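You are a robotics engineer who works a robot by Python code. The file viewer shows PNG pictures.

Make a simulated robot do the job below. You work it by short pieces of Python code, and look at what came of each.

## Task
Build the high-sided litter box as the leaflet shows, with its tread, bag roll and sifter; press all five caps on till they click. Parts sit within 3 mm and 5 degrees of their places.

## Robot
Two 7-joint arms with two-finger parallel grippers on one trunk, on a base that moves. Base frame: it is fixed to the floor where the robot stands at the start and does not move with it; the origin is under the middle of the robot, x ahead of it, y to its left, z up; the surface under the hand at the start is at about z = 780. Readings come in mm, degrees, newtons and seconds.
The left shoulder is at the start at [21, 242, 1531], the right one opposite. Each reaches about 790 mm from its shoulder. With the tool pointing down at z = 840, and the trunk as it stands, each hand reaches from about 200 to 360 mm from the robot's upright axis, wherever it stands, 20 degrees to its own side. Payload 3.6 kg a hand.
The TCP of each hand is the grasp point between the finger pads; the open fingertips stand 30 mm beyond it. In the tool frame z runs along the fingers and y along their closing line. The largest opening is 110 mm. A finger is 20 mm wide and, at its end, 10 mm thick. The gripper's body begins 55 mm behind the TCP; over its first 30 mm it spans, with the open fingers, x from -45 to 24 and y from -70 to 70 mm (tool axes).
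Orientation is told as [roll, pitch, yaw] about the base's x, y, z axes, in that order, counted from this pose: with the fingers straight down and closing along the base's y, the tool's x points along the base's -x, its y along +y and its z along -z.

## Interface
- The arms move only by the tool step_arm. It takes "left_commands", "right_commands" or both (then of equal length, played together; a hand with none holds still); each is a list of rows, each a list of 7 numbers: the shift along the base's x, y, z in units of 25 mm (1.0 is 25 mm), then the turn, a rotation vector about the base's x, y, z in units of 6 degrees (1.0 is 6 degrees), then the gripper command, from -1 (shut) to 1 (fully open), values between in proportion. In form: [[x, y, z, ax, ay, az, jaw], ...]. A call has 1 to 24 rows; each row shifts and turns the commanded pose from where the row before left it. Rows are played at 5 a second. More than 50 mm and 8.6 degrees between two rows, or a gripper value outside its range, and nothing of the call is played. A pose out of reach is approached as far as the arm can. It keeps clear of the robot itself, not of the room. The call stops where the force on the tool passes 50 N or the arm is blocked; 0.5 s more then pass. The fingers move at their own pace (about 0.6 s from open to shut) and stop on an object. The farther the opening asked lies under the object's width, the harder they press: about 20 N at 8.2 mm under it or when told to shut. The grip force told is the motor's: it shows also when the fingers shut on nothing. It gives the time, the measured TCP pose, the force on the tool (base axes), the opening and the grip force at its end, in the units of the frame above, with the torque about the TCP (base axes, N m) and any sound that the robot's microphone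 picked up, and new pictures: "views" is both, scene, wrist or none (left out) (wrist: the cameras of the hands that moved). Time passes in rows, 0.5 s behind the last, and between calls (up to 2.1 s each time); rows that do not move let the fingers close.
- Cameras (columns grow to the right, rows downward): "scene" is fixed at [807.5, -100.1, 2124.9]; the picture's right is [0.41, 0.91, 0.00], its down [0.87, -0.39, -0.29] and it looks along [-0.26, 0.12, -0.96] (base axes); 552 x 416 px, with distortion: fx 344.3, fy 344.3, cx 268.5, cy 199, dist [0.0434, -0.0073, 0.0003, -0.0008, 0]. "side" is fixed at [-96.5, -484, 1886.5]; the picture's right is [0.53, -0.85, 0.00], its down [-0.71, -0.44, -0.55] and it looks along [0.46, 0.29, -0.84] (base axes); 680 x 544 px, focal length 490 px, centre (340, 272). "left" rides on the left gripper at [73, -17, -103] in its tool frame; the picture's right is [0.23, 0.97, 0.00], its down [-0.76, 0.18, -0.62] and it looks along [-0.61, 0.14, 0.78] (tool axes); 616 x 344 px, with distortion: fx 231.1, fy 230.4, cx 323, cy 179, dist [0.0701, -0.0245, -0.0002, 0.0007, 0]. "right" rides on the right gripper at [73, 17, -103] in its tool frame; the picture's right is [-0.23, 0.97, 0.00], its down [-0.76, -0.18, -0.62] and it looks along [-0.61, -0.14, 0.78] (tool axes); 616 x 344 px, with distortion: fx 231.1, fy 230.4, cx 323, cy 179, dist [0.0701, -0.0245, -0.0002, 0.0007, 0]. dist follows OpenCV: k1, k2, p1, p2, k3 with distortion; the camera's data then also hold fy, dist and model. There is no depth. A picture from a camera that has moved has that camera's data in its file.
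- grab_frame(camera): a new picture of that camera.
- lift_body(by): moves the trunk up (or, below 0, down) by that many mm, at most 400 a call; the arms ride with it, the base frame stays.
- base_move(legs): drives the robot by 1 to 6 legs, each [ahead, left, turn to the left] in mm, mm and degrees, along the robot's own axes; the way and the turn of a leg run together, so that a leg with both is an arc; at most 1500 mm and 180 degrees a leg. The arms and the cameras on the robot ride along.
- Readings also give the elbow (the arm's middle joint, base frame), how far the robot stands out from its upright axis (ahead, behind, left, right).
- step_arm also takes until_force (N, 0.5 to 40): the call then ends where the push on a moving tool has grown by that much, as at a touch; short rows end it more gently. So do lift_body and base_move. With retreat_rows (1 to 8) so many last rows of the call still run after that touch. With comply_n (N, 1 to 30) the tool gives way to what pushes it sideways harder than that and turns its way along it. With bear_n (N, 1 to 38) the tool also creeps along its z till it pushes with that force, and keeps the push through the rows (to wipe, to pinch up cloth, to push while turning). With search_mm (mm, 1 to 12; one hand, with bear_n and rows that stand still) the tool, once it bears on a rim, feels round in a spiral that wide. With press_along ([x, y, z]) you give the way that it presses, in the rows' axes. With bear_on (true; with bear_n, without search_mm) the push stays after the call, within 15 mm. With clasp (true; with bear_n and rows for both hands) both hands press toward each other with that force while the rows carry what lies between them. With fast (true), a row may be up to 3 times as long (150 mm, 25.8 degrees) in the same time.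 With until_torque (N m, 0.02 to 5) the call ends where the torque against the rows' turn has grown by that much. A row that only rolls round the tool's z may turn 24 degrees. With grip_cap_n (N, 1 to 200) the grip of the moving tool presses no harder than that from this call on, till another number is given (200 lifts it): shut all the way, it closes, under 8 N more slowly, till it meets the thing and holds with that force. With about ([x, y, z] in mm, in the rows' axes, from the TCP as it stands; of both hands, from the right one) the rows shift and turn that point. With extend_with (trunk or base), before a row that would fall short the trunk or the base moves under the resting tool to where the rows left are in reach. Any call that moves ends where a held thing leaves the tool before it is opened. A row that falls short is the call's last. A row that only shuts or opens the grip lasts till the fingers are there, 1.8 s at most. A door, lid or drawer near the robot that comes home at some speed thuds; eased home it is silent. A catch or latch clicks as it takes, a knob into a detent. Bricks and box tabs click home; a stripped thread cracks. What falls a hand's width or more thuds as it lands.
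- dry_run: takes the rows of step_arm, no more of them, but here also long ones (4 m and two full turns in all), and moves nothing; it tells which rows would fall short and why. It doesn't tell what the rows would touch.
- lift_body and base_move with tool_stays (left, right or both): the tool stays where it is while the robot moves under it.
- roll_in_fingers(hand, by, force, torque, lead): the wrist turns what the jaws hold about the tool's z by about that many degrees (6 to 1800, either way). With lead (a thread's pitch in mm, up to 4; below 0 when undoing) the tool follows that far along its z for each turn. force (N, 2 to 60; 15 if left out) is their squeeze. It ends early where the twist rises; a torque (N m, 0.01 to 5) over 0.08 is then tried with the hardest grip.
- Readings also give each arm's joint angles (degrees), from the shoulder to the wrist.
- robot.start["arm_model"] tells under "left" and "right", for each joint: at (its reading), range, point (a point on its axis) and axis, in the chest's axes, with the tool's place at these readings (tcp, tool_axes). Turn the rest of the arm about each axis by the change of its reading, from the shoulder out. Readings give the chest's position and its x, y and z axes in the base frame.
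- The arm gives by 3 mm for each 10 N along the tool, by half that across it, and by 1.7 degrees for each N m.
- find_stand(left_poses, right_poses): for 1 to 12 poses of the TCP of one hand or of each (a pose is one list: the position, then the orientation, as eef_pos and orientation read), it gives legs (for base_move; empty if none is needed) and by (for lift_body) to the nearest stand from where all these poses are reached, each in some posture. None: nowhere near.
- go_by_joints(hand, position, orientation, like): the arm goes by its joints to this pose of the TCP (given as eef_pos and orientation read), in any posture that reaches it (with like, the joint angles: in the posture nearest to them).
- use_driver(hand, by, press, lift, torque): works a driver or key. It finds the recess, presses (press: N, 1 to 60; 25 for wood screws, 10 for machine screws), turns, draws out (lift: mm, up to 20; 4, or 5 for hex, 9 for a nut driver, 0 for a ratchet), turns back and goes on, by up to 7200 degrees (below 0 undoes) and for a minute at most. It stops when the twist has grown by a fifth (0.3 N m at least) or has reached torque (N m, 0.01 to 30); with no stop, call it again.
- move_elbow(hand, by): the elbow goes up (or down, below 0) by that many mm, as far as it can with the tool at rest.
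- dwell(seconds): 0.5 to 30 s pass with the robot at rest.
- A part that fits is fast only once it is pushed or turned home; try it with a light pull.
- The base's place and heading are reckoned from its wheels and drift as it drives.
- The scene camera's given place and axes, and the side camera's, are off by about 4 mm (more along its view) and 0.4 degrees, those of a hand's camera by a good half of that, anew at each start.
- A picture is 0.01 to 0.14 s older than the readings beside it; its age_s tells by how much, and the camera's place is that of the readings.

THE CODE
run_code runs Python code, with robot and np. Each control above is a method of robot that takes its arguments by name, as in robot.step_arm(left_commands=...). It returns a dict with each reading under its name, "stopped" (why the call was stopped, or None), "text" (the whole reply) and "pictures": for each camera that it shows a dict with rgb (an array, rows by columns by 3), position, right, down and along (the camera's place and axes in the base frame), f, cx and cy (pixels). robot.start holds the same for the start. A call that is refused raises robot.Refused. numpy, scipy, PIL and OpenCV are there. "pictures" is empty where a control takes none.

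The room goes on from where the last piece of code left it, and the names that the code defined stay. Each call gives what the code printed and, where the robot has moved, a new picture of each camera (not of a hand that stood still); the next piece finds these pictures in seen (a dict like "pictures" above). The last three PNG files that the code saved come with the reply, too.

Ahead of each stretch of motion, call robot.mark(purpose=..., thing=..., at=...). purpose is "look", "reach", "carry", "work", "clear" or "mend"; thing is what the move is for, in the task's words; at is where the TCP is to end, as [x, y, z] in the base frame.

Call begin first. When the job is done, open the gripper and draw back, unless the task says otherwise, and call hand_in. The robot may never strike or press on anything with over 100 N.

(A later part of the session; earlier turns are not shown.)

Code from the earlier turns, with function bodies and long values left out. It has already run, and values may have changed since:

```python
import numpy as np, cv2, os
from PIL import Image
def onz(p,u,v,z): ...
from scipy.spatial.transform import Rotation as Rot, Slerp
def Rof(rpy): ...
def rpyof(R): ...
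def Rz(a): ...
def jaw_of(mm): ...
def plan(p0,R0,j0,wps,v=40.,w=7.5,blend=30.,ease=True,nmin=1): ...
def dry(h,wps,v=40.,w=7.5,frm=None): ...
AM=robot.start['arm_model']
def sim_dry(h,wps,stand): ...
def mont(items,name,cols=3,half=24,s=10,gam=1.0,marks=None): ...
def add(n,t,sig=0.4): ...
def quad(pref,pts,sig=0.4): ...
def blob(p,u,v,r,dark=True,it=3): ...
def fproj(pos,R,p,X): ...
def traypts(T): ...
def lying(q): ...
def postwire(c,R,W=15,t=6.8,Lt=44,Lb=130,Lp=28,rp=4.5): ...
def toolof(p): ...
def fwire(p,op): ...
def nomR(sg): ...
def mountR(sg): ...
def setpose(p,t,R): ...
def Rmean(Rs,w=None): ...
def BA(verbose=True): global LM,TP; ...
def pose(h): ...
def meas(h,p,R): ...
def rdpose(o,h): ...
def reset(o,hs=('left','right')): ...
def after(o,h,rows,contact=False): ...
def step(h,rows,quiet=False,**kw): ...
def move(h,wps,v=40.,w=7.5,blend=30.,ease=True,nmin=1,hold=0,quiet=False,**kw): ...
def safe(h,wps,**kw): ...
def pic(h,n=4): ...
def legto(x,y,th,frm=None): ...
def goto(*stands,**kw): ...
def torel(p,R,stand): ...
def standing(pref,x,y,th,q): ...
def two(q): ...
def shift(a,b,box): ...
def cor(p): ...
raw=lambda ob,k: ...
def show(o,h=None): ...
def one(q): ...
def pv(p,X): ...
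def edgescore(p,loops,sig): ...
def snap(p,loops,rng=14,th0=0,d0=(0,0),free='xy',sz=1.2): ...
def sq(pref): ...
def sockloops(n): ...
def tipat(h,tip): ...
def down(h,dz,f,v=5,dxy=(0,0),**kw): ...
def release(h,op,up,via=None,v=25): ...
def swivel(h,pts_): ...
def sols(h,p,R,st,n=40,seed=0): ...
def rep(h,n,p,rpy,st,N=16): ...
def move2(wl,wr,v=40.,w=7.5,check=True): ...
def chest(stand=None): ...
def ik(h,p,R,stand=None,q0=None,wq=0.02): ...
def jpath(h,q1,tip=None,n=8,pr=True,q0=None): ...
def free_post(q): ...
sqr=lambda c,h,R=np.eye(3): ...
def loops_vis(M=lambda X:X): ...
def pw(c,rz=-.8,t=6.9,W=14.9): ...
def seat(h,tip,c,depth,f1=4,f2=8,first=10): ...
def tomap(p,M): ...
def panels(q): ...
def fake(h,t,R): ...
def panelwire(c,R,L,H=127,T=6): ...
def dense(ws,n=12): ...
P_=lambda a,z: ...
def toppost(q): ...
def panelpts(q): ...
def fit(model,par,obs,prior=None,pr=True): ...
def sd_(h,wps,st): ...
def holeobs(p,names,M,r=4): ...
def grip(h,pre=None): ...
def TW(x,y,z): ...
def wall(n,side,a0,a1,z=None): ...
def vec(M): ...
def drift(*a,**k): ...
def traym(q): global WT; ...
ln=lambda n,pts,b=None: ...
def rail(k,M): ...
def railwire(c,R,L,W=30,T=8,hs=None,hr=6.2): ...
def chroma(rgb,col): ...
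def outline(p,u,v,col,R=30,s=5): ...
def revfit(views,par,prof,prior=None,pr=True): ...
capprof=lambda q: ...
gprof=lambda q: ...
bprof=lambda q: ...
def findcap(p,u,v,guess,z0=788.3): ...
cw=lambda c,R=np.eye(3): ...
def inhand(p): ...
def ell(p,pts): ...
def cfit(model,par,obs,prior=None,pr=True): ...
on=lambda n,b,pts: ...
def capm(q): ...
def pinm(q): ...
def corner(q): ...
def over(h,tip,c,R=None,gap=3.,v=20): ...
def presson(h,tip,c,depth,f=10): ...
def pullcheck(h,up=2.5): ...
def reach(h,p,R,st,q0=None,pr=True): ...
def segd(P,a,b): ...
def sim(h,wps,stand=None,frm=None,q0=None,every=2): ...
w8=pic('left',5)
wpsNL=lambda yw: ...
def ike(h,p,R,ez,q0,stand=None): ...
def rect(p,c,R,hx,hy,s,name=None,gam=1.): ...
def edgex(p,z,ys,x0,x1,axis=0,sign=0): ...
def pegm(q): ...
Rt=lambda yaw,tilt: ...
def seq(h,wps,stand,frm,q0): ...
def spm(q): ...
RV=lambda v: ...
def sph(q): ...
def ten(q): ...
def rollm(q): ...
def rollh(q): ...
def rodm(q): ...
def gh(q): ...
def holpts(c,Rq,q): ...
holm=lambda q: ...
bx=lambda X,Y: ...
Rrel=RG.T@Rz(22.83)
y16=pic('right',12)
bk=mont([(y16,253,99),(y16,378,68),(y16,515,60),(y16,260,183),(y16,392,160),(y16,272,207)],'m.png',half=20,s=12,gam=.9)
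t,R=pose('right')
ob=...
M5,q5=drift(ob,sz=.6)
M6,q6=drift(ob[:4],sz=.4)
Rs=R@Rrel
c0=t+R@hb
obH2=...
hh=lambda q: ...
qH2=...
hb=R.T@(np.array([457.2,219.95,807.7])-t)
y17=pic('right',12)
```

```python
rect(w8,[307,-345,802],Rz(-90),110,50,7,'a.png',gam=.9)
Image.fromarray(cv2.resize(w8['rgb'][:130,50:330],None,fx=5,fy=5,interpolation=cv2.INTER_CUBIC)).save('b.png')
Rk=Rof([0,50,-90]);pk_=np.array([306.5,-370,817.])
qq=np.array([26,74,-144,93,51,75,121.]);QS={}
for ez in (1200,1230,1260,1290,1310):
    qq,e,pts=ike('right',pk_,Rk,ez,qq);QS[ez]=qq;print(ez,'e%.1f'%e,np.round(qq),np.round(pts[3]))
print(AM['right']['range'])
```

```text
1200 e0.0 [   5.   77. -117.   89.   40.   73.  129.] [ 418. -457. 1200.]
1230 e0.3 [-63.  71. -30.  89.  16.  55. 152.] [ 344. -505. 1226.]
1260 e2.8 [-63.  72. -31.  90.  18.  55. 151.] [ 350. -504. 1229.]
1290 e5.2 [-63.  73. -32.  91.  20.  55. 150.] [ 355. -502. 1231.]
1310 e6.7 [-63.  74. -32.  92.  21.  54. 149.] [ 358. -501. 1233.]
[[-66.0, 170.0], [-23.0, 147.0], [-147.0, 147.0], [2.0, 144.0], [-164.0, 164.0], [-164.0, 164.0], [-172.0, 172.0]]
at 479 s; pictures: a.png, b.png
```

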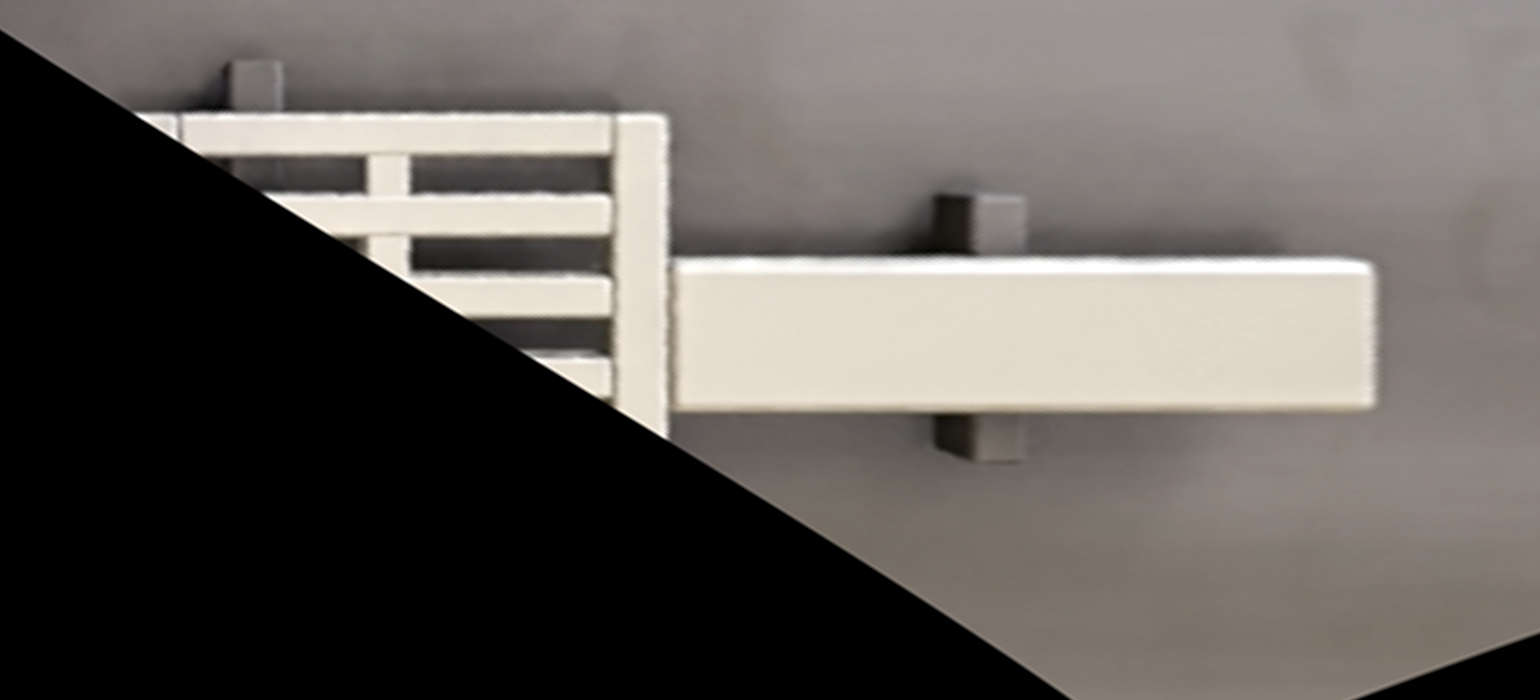

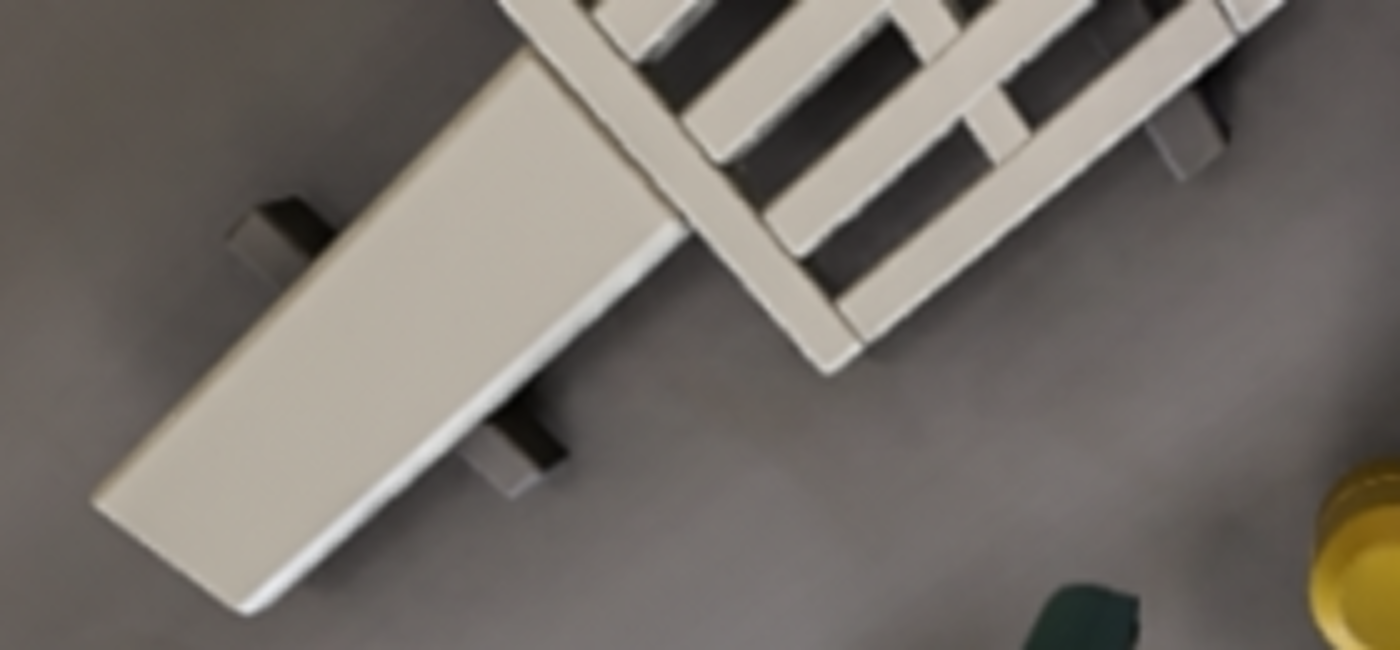

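```python
t,R=pose('right')
ret=t-R[:,2]*55+[0,0,8]
qa=sim('right',[(ret,R,None)],every=9)
pre=pk_-Rk[:,2]*60+[0,0,15];print(pre)
for ez in (1230,1250,1265):
    qb,e,pts=ike('right',pre,Rk,ez,QS[1200]);print(ez,np.round(qb),e,np.round(pts[3]))
qb,e,pts=ike('right',pre,Rk,1250,QS[1200])
jpath('right',qb,q0=qa,n=8)
qc2=sim('right',[(pk_,Rk,None),(pk_+[15,5,135],Rk,None)],frm=(pre,Rk),q0=qb,every=2)
Rpl=Rof([0,-40,89.4]);prep=np.array([457,130,985.])
qd,e,pts=ik('right',prep,Rpl,None,[65,40,-95,105,50,-42,45]);print(np.round(qd),e)
tipv=Rk.T@np.array([0,114,-18.])
jpath('right',qd,q0=qc2,n=10,tip=tipv)
```

```text
[457, 213, 857] e0 [66, 20, -98, 79, 75, -58, 34] elb [495, -115, 1151] clear up 404 fore 128
[457, 198, 903] e0 [71, 26, -98, 90, 78, -64, 40] elb [515, -134, 1176] clear up 430 fore 159
[ 306.5  -415.96  870.57]
1230 [  24.   82. -144.   91.   35.   85.  124.] 0.4978528314651611 [ 430. -459. 1233.]
1250 [-36.  85. -77.  91.  29.  78. 131.] 0.0020304147837638523 [ 409. -477. 1250.]
1265 [-63.  84. -48.  91.  27.  75. 134.] 0.6134687416104068 [ 400. -484. 1257.]
0.00 [457. 198. 903.] z [ 0.01  0.34 -0.94] tip  elb [ 515. -134. 1176.] wr [ 456.  133. 1082.]
0.12 [433. 147. 831.] z [-0.14  0.44 -0.89] tip  elb [ 501. -193. 1128.] wr [ 460.   64. 1000.]
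0.25 [410.  80. 775.] z [-0.2   0.53 -0.82] tip  elb [ 479. -256. 1099.] wr [449. -22. 931.]
0.38 [387.  -2. 737.] z [-0.2   0.61 -0.76] tip  elb [ 452. -318. 1090.] wr [ 424. -118.  882.]
0.50 [364. -93. 720.] z [-0.15  0.67 -0.72] tip  elb [ 426. -376. 1100.] wr [ 392. -221.  858.]
0.62 [ 341. -188.  728.] z [-0.09  0.71 -0.7 ] tip  elb [ 406. -423. 1127.] wr [ 359. -323.  860.]
0.75 [ 322. -278.  758.] z [-0.04  0.73 -0.68] tip  elb [ 396. -456. 1166.] wr [ 330. -417.  887.]
0.88 [ 309. -355.  808.] z [-0.01  0.75 -0.66] tip  elb [ 397. -475. 1209.] wr [ 311. -498.  934.]
1.00 [ 307. -416.  871.] z [-0.    0.77 -0.64] tip  elb [ 409. -477. 1250.] wr [ 306. -562.  993.]
[306, -403, 855] e0 [-35, 83, -76, 91, 30, 74, 133] elb [404, -479, 1241] clear up 561 fore 787
[309, -369, 842] e0 [-32, 82, -74, 95, 34, 66, 135] elb [404, -477, 1235] clear up 561 fore 775
[317, -366, 915] e0 [-34, 96, -78, 108, 36, 72, 127] elb [440, -458, 1294] clear up 561 fore 775
[322, -365, 952] e0 [-35, 102, -81, 114, 36, 77, 123] elb [455, -443, 1322] clear up 561 fore 772
[ 70.  50. -95. 119.  56. -49.  47.] 0.0030604672495121907
0.00 [ 322. -365.  952.] z [-0.    0.77 -0.64] tip [ 322. -251.  934.] elb [ 455. -443. 1322.] wr [ 322. -511. 1074.]
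0.10 [ 317. -326.  920.] z [-0.04  0.79 -0.62] tip [ 299. -213.  905.] elb [ 441. -457. 1302.] wr [ 324. -475. 1038.]
0.20 [ 318. -279.  893.] z [-0.08  0.8  -0.6 ] tip [ 282. -171.  877.] elb [ 433. -464. 1276.] wr [ 333. -431. 1006.]
0.30 [ 325. -227.  872.] z [-0.12  0.8  -0.58] tip [ 271. -127.  852.] elb [ 430. -462. 1247.] wr [ 348. -380.  982.]
0.40 [ 336. -172.  859.] z [-0.17  0.8  -0.58] tip [268. -83. 830.] elb [ 434. -451. 1219.] wr [ 368. -323.  968.]
0.50 [ 351. -114.  855.] z [-0.21  0.78 -0.59] tip [273. -39. 814.] elb [ 444. -432. 1195.] wr [ 390. -263.  966.]
0.60 [369. -58. 861.] z [-0.23  0.76 -0.61] tip [289.   2. 803.] elb [ 459. -406. 1177.] wr [ 412. -202.  977.]
0.70 [389.  -4. 877.] z [-0.23  0.73 -0.65] tip [315.  41. 801.] elb [ 478. -374. 1168.] wr [ 432. -142. 1001.]
0.80 [411.  46. 903.] z [-0.19  0.69 -0.7 ] tip [353.  78. 809.] elb [ 498. -338. 1169.] wr [ 447.  -86. 1035.]
0.90 [434.  91. 939.] z [-0.11  0.66 -0.74] tip [401. 113. 831.] elb [ 518. -299. 1181.] wr [ 455.  -35. 1080.]
1.00 [457. 130. 985.] z [ 0.01  0.64 -0.77] tip [457. 148. 871.] elb [ 535. -261. 1204.] wr [ 456.    8. 1131.]
at 479 s; pictures: none, as the robot has not moved
```

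```python
def Rzr(z,phi):
    R0=Rof([0,-40,90]);z=np.array(z,float);z/=np.linalg.norm(z);a=np.cross(R0[:,2],z);s=np.linalg.norm(a)
    M=Rot.from_rotvec(a/s*np.arcsin(s)).as_matrix() if s>1e-9 else np.eye(3)
    return M@R0@Rz(-phi)
print(rpyof(Rzr(Rk[:,2],180)))
wS=[(ret,R,None),([490,20,950],Rzr([.25,.45,-.85],40),None),([510,-180,930],Rzr([.55,.45,-.7],90),None),([420,-360,905],Rzr([.35,.7,-.62],145),None),(pre,Rk,None)]
qe=sim('right',wS+[(pk_,Rk,None)],every=1)
dry('right',wS)
```

```text
[ -0.  50. -90.]
[457, 210, 864] e0 [67, 21, -98, 81, 75, -59, 35] elb [499, -118, 1155] clear up 408 fore 132
[458, 195, 897] e0 [70, 26, -98, 90, 77, -63, 39] elb [514, -136, 1173] clear up 431 fore 159
[462, 168, 911] e0 [71, 31, -99, 98, 72, -65, 39] elb [525, -163, 1184] clear up 460 fore 191
[468, 136, 920] e0 [72, 37, -100, 106, 67, -66, 37] elb [532, -194, 1191] clear up 491 fore 225
[474, 104, 928] e0 [72, 43, -102, 113, 62, -67, 34] elb [536, -226, 1199] clear up 525 fore 260
[480, 72, 936] e0 [72, 50, -103, 120, 56, -67, 30] elb [536, -260, 1208] clear up 559 fore 296
[486, 40, 945] e0 [72, 57, -105, 125, 49, -65, 25] elb [531, -296, 1217] clear up 561 fore 332
[491, 10, 948] e0 [72, 63, -107, 130, 43, -64, 19] elb [523, -328, 1225] clear up 561 fore 364
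[494, -19, 946] e0 [71, 67, -109, 132, 37, -65, 14] elb [514, -351, 1230] clear up 561 fore 388
[497, -48, 943] e0 [70, 72, -112, 135, 30, -64, 10] elb [503, -375, 1235] clear up 561 fore 414
[500, -77, 940] e0 [68, 77, -114, 136, 22, -63, 5] elb [490, -397, 1242] clear up 561 fore 440
[503, -106, 937] e0 [66, 81, -116, 137, 13, -61, 1] elb [475, -419, 1250] clear up 561 fore 468
[506, -135, 934] e0 [64, 86, -119, 136, 2, -58, -2] elb [459, -438, 1260] clear up 561 fore 496
[508, -164, 932] e0 [61, 90, -121, 135, -10, -55, -3] elb [444, -453, 1270] clear up 561 fore 526
[504, -191, 928] e0 [59, 94, -124, 133, -23, -51, -3] elb [430, -466, 1280] clear up 561 fore 556
[492, -215, 925] e0 [57, 97, -126, 131, -38, -48, -1] elb [418, -476, 1291] clear up 561 fore 588
[480, -240, 922] e0 [54, 99, -128, 129, -53, -46, 3] elb [408, -482, 1300] clear up 561 fore 619
[468, -264, 918] e0 [51, 101, -130, 125, -66, -47, 9] elb [402, -486, 1307] clear up 561 fore 650
[456, -288, 915] e0 [49, 102, -132, 121, -78, -50, 13] elb [399, -487, 1312] clear up 561 fore 681
[444, -313, 912] e0 [46, 102, -134, 117, -86, -54, 16] elb [399, -487, 1313] clear up 561 fore 711
[431, -337, 908] e0 [44, 101, -136, 112, -92, -60, 18] elb [401, -486, 1312] clear up 561 fore 740
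[417, -358, 904] e0 [43, 99, -139, 107, -95, -66, 17] elb [405, -484, 1306] clear up 561 fore 766
[397, -371, 898] e0 [41, 96, -143, 104, -96, -71, 15] elb [412, -479, 1295] clear up 561 fore 780
[376, -382, 892] e0 [38, 93, -144, 100, -96, -77, 11] elb [421, -473, 1281] clear up 561 fore 785
[354, -392, 885] e0 [33, 89, -144, 97, -96, -81, 6] elb [426, -467, 1265] clear up 561 fore 780
[333, -403, 878] e0 [29, 86, -144, 94, -96, -83, 1] elb [429, -463, 1251] clear up 561 fore 771
[313, -410, 870] e0 [25, 83, -144, 92, -96, -84, -5] elb [430, -459, 1236] clear up 561 fore 763
[306, -396, 847] e0 [24, 78, -143, 91, -93, -83, -9] elb [433, -450, 1213] clear up 561 fore 748
[306, -378, 826] e0 [24, 75, -142, 90, -91, -81, -10] elb [434, -441, 1194] clear up 561 fore 735
[306, -370, 817] e0 [24, 73, -141, 89, -90, -80, -11] elb [435, -437, 1186] clear up 561 fore 730
22 every row is in reach
at 479 s; pictures: scene, side
```

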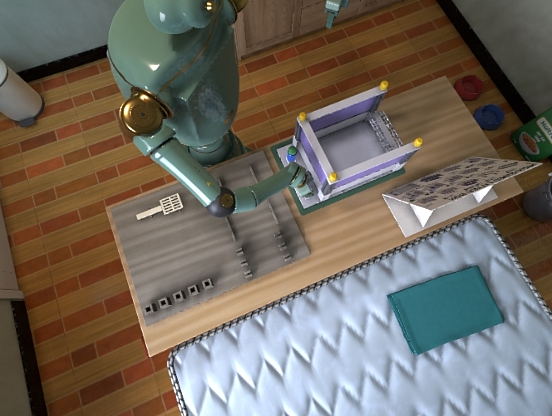

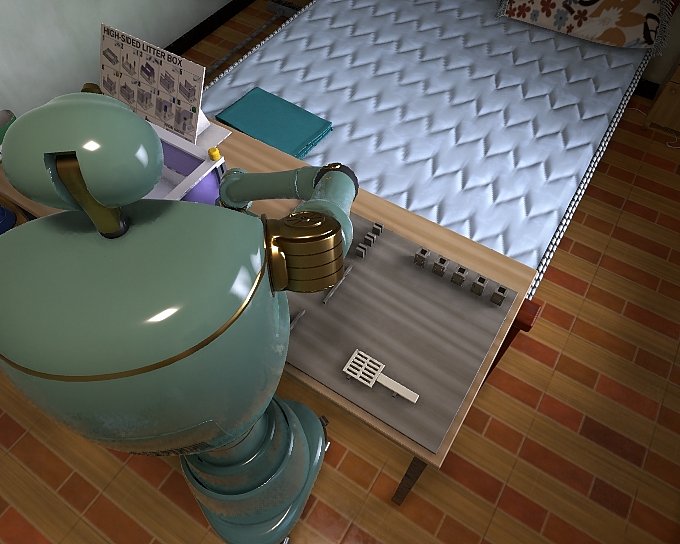

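```python
robot.mark(purpose='clear',thing='holster in its slot',at=list(map(float,ret)))
release('right',96,0)
y18=pic('right',10)
t,R=pose('right');ret=t-R[:,2]*55+[0,0,8]
robot.mark(purpose='reach',thing='sifter',at=list(map(float,pk_)))
wS=[(ret,R,None),([490,20,950],Rzr([.25,.45,-.85],40),jaw_of(80)),([510,-180,930],Rzr([.5,.47,-.72],90),jaw_of(60)),([420,-360,905],Rzr([.32,.7,-.63],145),jaw_of(46)),(pre,Rk,None)]
o=safe('right',wS,blend=30)
y19=pic('right',12)
Image.fromarray(cv2.resize(y19['rgb'][:230,190:470],None,fx=4.5,fy=4.5,interpolation=cv2.INTER_CUBIC)).save('b.png')
rect(y19,[307,-345,802],Rz(-90),110,50,7,'a.png',gam=.9)
```

```text
t=486.5 stop=None base=[49.5, -59.7, 39.0] chestz=1297
 right p=[306.0, -414.4, 871.5] rpy=[-0.1, 50.2, -90.1] F=[-0.1, 0.4, -0.1] T=[-0.04, 0.0, 0.01] open=45.7 grip=0.0 q=[5, 85, -122, 92, -101, -82, -6] elb=[422, -468, 1243]
 est [ 305.99 -415.18  871.22] [ -0.1  50.2 -90.1]
at 486 s; pictures: scene, right, side, b.png, a.png
```

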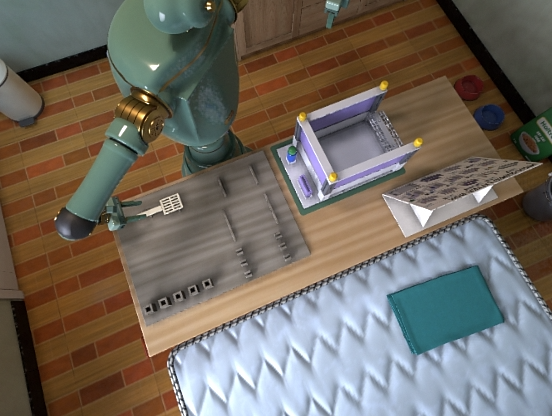

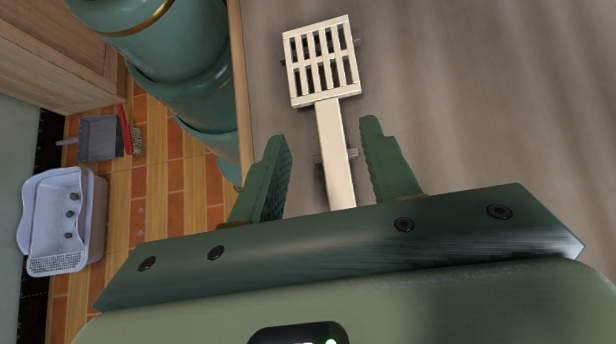

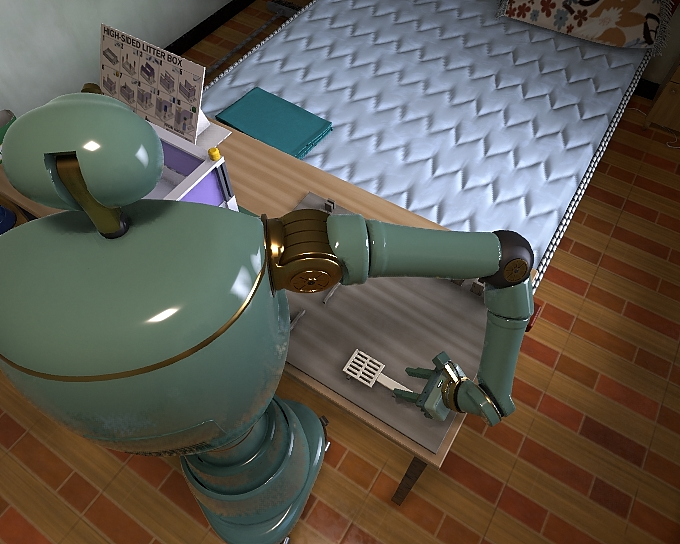

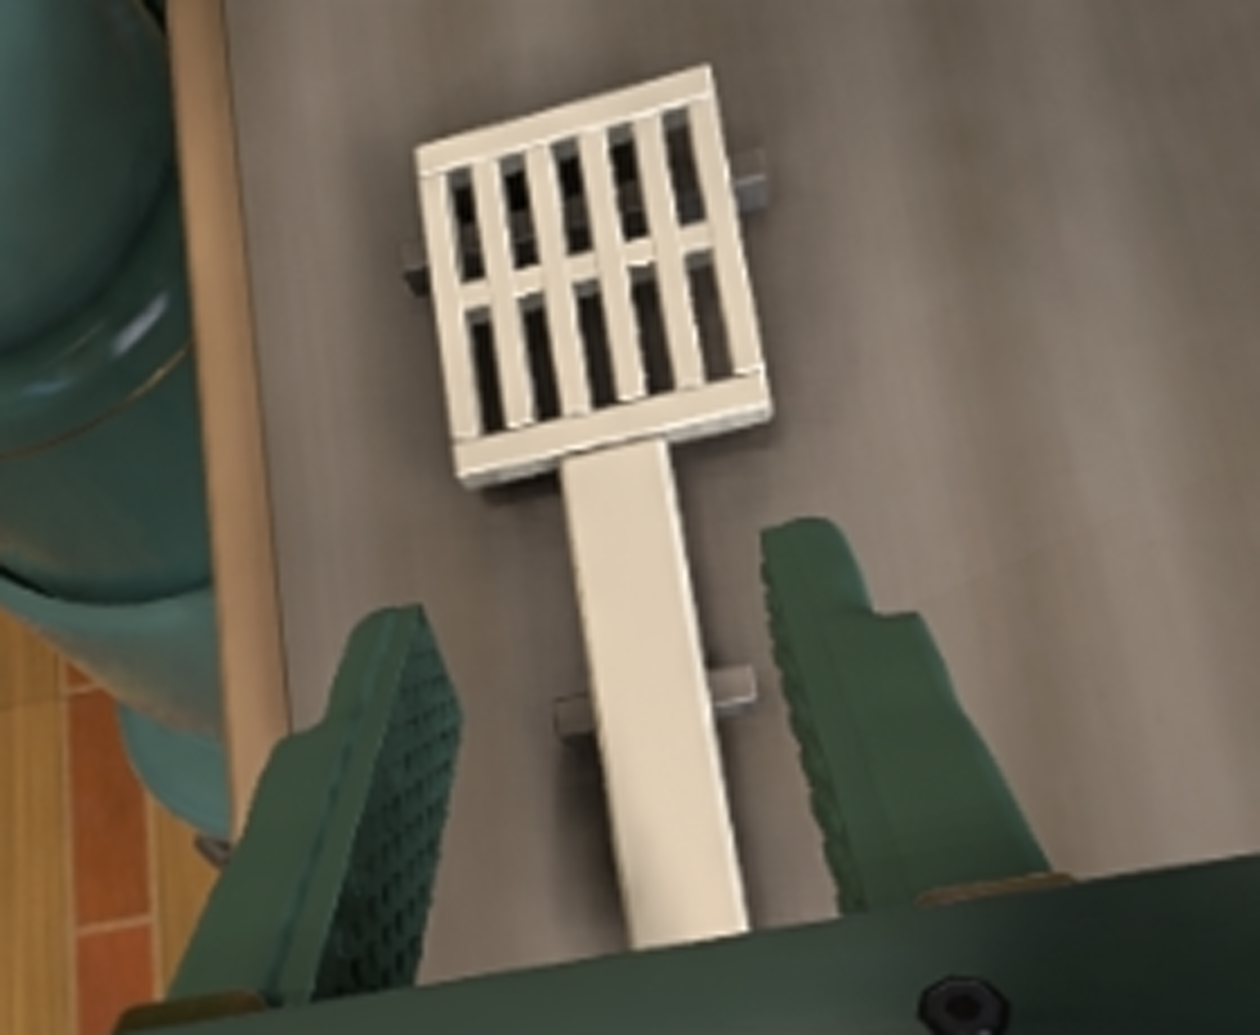

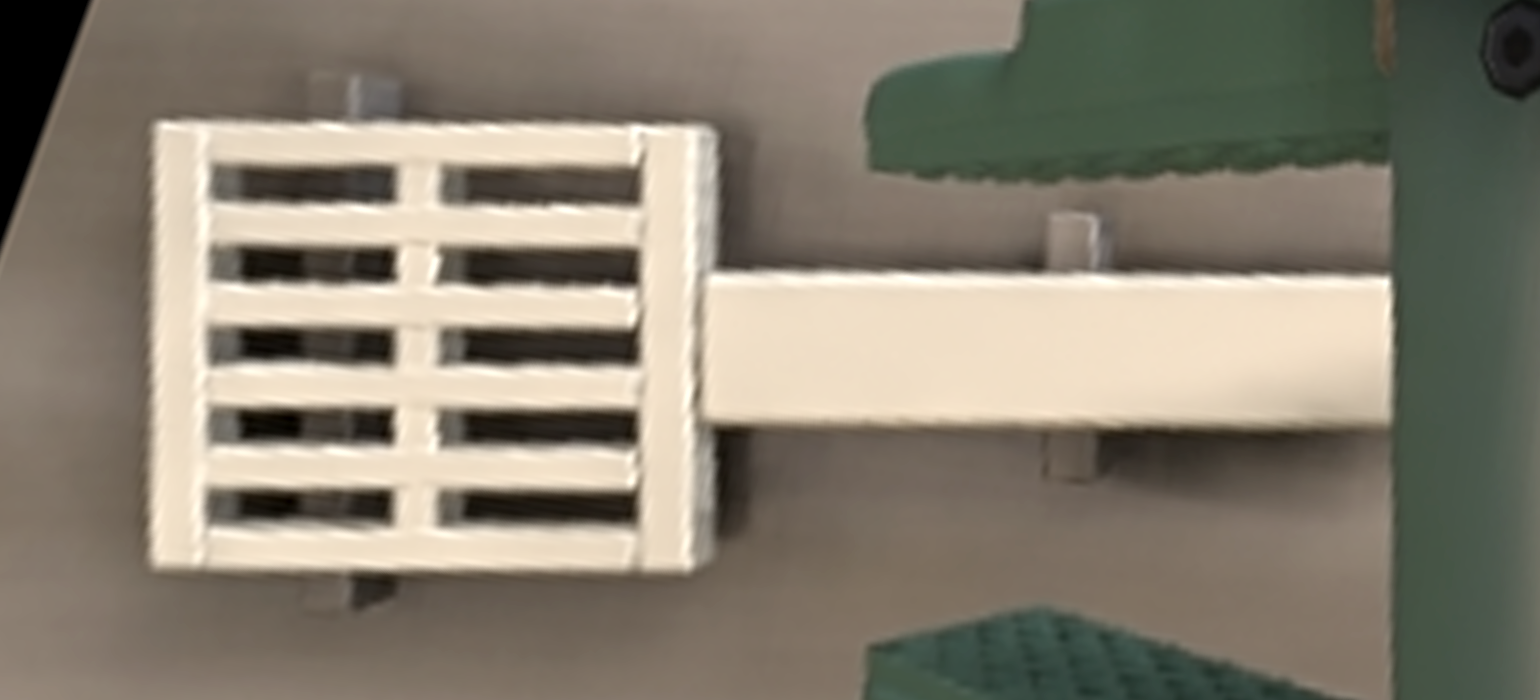

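```python
Rk=Rof([0,50,-90.3]);pk_=np.array([307.1,-370,817.7])
o=safe('right',[(pk_+[0,-10,20],Rk,jaw_of(40)),(pk_,Rk,jaw_of(35))],v=18,blend=12,until_force=5)
assert not o['stopped']
o=grip('right',28)
y20=pic('right',12);tG,RG=pose('right')
Image.fromarray(cv2.resize(y20['rgb'][:230,190:470],None,fx=4.5,fy=4.5,interpolation=cv2.INTER_CUBIC)).save('b.png')
rect(y20,[307,-320,801],Rz(-90),85,45,9,'a.png',gam=.9)
```

```text
t=489.9 stop=None base=[49.5, -59.7, 39.0] chestz=1297
 right p=[305.8, -370.8, 817.7] rpy=[0.1, 49.8, -90.2] F=[0.2, -0.2, 0.3] T=[-0.01, -0.03, 0.0] open=34.8 grip=0.2 q=[7, 77, -119, 90, -98, -73, -11] elb=[420, -458, 1200]
 est [ 306.68 -370.26  817.7 ] [  0.05  49.91 -90.25]
t=491.1 stop=None base=[49.5, -59.7, 39.0] chestz=1297
 right p=[306.2, -370.8, 818.0] rpy=[0.1, 49.8, -90.3] F=[0.08, -0.17, -0.1] T=[-0.06, 0.02, 0.01] open=21.0 grip=20.3 q=[7, 77, -119, 90, -98, -73, -11] elb=[420, -458, 1201]
 est [ 306.68 -370.26  817.7 ] [  0.05  49.91 -90.25]
at 491 s; pictures: scene, right, side, b.png, a.png
```

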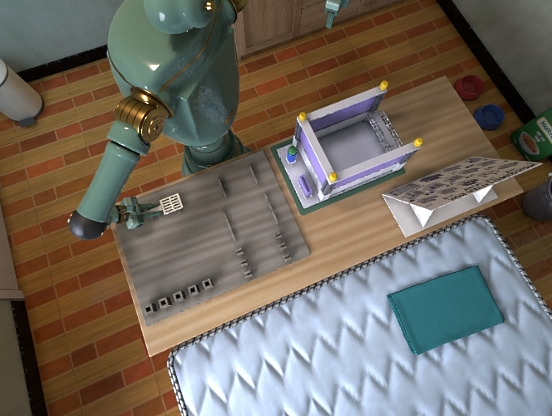

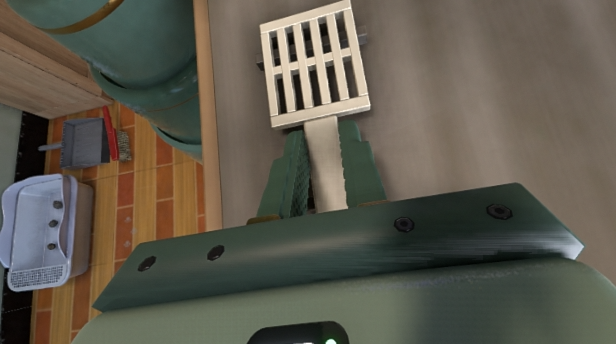

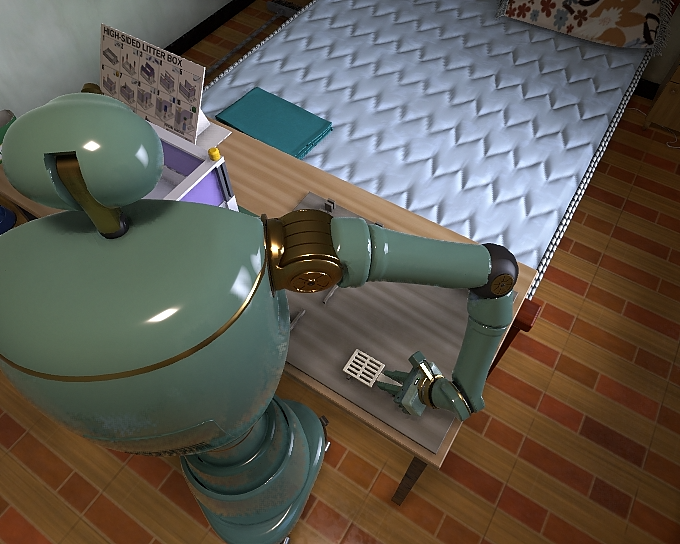

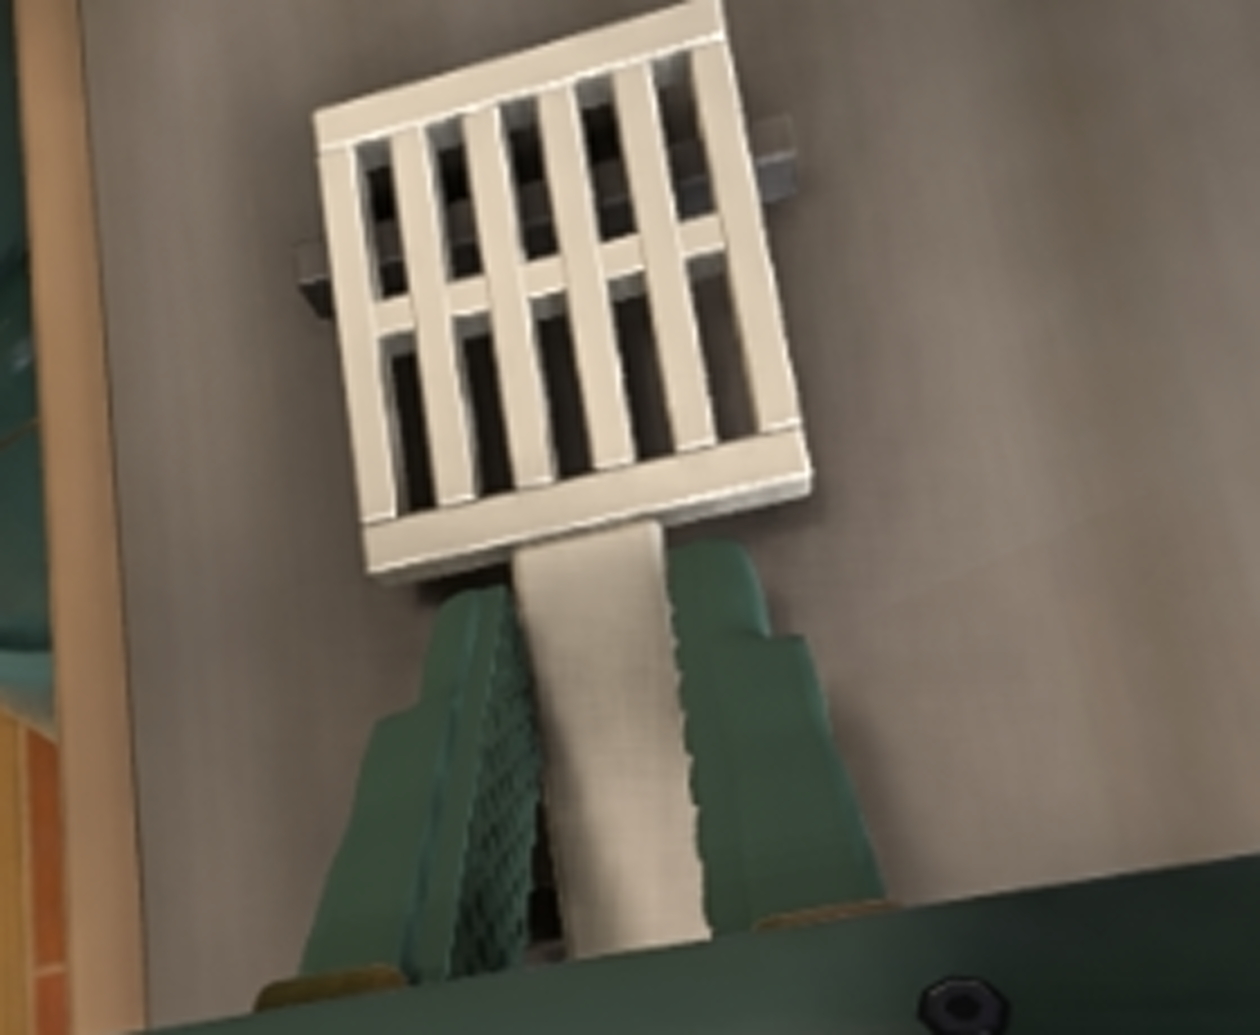

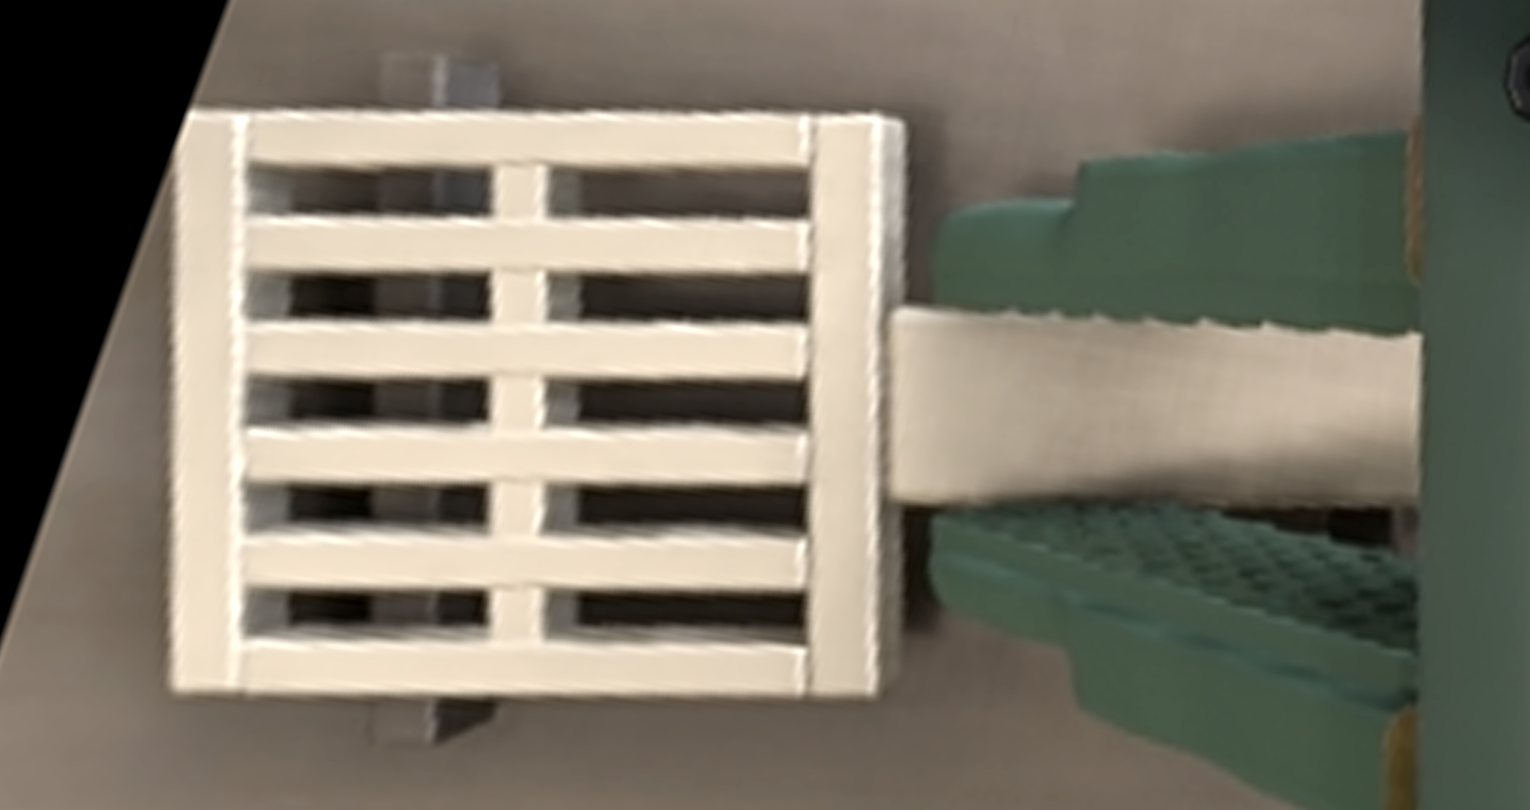

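```python
stip=RG.T@(np.array([307.2,-255.9,800.1])-tG)
Rsf=Rz(-0.3)@np.array([[1,0,0],[0,0,-1],[0,1,0.]])   # x width, z from the tip to the handle, y thickness
Rrel=RG.T@Rsf;print(stip)
Rpl=Rz(180-0.6)@Rrel.T;print(rpyof(Rpl))
mouth=np.array([457.0,220.2,847.2]);g=mouth+[0,0,7]-Rpl@stip;print(g)
wC=[(tG+[3,0,70],RG,None),([430,-350,945],Rzr([.32,.7,-.63],145),None),([535,-180,965],Rzr([.5,.5,-.7],90),None),([510,20,990],Rzr([.22,.58,-.78],40),None),(g+[0,-25,18],Rpl,None),(g,Rpl,None)]
sim('right',wC,every=2)
rows,tr=plan(tG,RG,-1,wC,40,7.5);print([np.round(p+R_@stip).astype(int).tolist() for p,R_ in tr[::2]])
dry('right',wC+[(g-[0,0,65],Rpl,None)])
bk=mont([(y18,262,180),(y18,392,160)],'m.png',half=24,s=14,gam=.8,cols=2)
```

```text
[60.32 -0.2  98.46]
[ -0.   -40.18  89.45]
[456.63 202.77 968.34]
[308, -370, 839] e0 [8, 81, -120, 94, -100, -72, -12] elb [423, -461, 1221] clear up 561 fore 762
[327, -367, 896] e0 [9, 92, -118, 105, -104, -70, -8] elb [425, -470, 1282] clear up 561 fore 778
[372, -360, 917] e0 [12, 98, -116, 109, -101, -70, 6] elb [423, -471, 1312] clear up 561 fore 776
[418, -352, 939] e0 [14, 104, -112, 113, -97, -66, 17] elb [418, -471, 1343] clear up 561 fore 764
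[451, -317, 949] e0 [17, 107, -106, 120, -90, -56, 22] elb [414, -471, 1356] clear up 561 fore 722
[478, -272, 954] e0 [21, 107, -100, 127, -76, -46, 19] elb [413, -472, 1355] clear up 561 fore 668
[506, -227, 959] e0 [24, 105, -92, 132, -51, -39, 9] elb [419, -471, 1343] clear up 561 fore 613
[531, -181, 965] e0 [25, 100, -81, 135, -18, -40, -4] elb [432, -464, 1319] clear up 561 fore 557
[528, -127, 972] e0 [28, 93, -73, 137, 10, -43, -13] elb [445, -454, 1288] clear up 561 fore 507
[521, -72, 979] e0 [33, 84, -69, 136, 32, -50, -13] elb [461, -434, 1249] clear up 561 fore 457
[515, -17, 985] e0 [39, 74, -67, 133, 46, -56, -7] elb [479, -401, 1211] clear up 561 fore 411
[504, 38, 990] e0 [42, 64, -65, 129, 55, -62, 4] elb [492, -359, 1178] clear up 561 fore 365
[486, 92, 988] e0 [45, 53, -64, 123, 60, -67, 16] elb [498, -309, 1147] clear up 561 fore 317
[468, 146, 987] e0 [46, 43, -63, 116, 63, -69, 27] elb [495, -260, 1122] clear up 539 fore 272
[457, 193, 975] e0 [46, 34, -63, 107, 63, -67, 32] elb [485, -217, 1104] clear up 494 fore 228
[457, 203, 968] e0 [46, 32, -64, 105, 62, -67, 31] elb [482, -208, 1100] clear up 485 fore 218
[[308, -256, 821], [336, -253, 879], [407, -251, 902], [475, -253, 922], [526, -232, 928], [567, -203, 928], [604, -176, 925], [633, -149, 920], [623, -104, 910], [606, -54, 902], [585, -2, 895], [557, 52, 888], [519, 104, 879], [480, 160, 873], [457, 211, 861]]
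24 every row is in reach
at 491 s; pictures: scene, side, m.png
```

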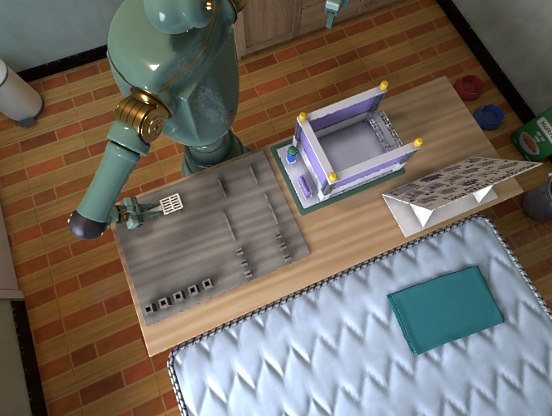

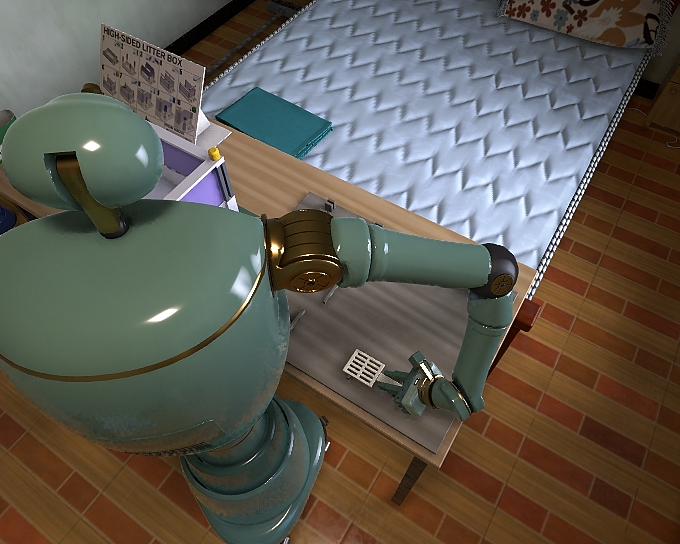

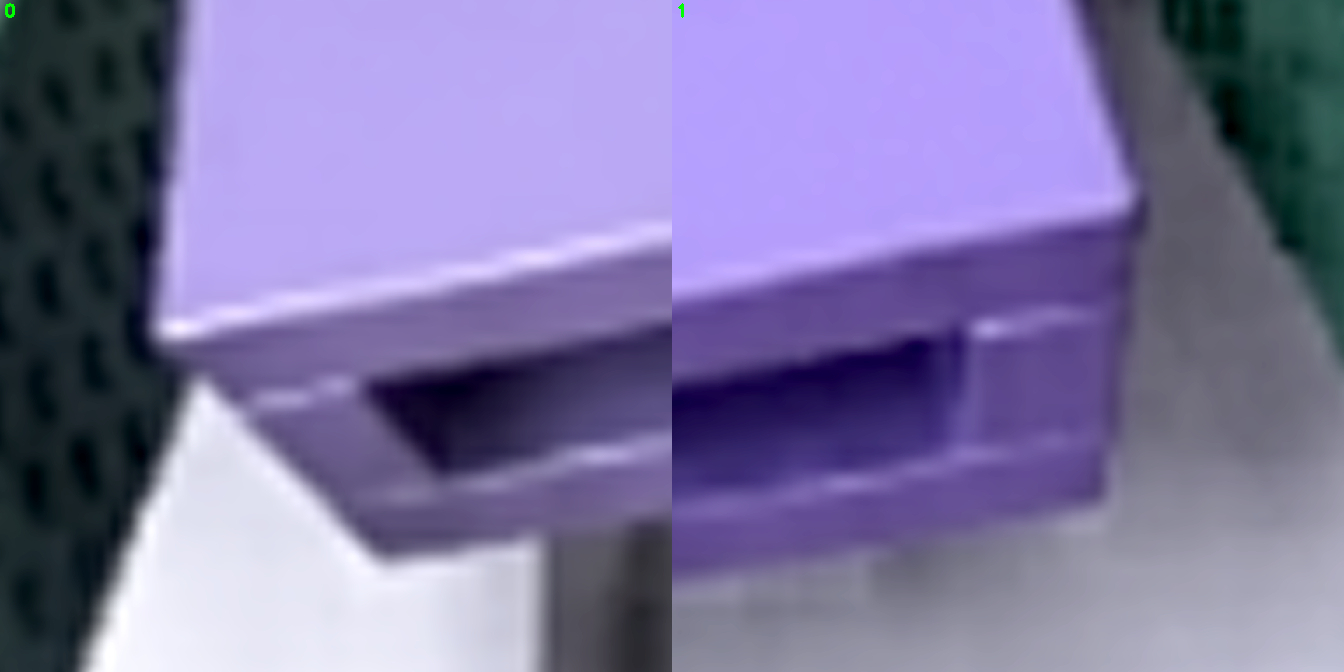

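```python
ob=[(n,bk(*xy)) for n,xy in dict(nl=(153,340),nr=(1143,205),fr=(1103,505),fl=(385,563),inl=(358,383),inr=(968,322),ifr=(958,450),ifl=(447,485)).items()]
qH3=fit(holm,dict(x=457,y=220,z0=788,th=-.6,L=78.65,W=19.7,H=59.1,l=68,w=8.3),ob,dict(z0=(788,.3),H=(59.1,.4),L=(78.65,.2),W=(19.7,.3)))
mouth=np.array([qH3['x'],qH3['y'],qH3['z0']+qH3['H']]);print(mouth)
assert np.linalg.norm(mouth-[457,220.2,847.2])<2.5
g=mouth+[0,0,7]-Rpl@stip
wC=[(tG+[3,0,70],RG,None),([430,-350,945],Rzr([.32,.7,-.63],145),None),([535,-180,965],Rzr([.5,.5,-.7],90),None),([510,20,992],Rzr([.22,.58,-.78],40),None),(g+[0,-25,20],Rpl,None),(g,Rpl,None)]
robot.mark(purpose='carry',thing='sifter into the holster',at=list(map(float,g-[0,0,62])))
o=safe('right',wC,blend=35,v=36,w=7)
y21=pic('right',12);t,R=pose('right')
Image.fromarray(cv2.resize(y21['rgb'][:230,190:470],None,fx=4.5,fy=4.5,interpolation=cv2.INTER_CUBIC)).save('b.png')
# same plane in the tool frame as in the picture at the grip
Mv=R@RG.T
rect(y21,t+Mv@(np.array([307,-320,801])-tG),Mv@Rz(-90),85,45,9,'a.png',gam=.9);print(tipat('right',stip))
```

```text
{'x': '457.05±0.12', 'y': '220.23±0.39', 'z0': '788.00±0.26', 'th': '-0.37±0.25', 'L': '78.66±0.19', 'W': '19.65±0.25', 'H': '59.10±0.29', 'l': '67.60±0.35', 'w': '8.53±0.42'} res [0.2, 0.6, 0.2, 0.3, 0.0, 0.3, 0.5, 0.2]
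[457.05 220.23 847.11]
t=498.4 stop=None base=[49.5, -59.7, 39.0] chestz=1296
 right p=[456.7, 201.3, 967.4] rpy=[-0.2, -40.2, 89.9] F=[-0.2, -0.1, -0.6] T=[-0.02, 0.0, 0.01] open=21.0 grip=19.8 q=[46, 33, -63, 105, 62, -67, 30] elb=[480, -211, 1099]
 est [456.61 202.05 967.79] [ -0.2 -40.2  89.9]
[457.46 219.39 853.54]
at 498 s; pictures: scene, right, side, b.png, a.png
```

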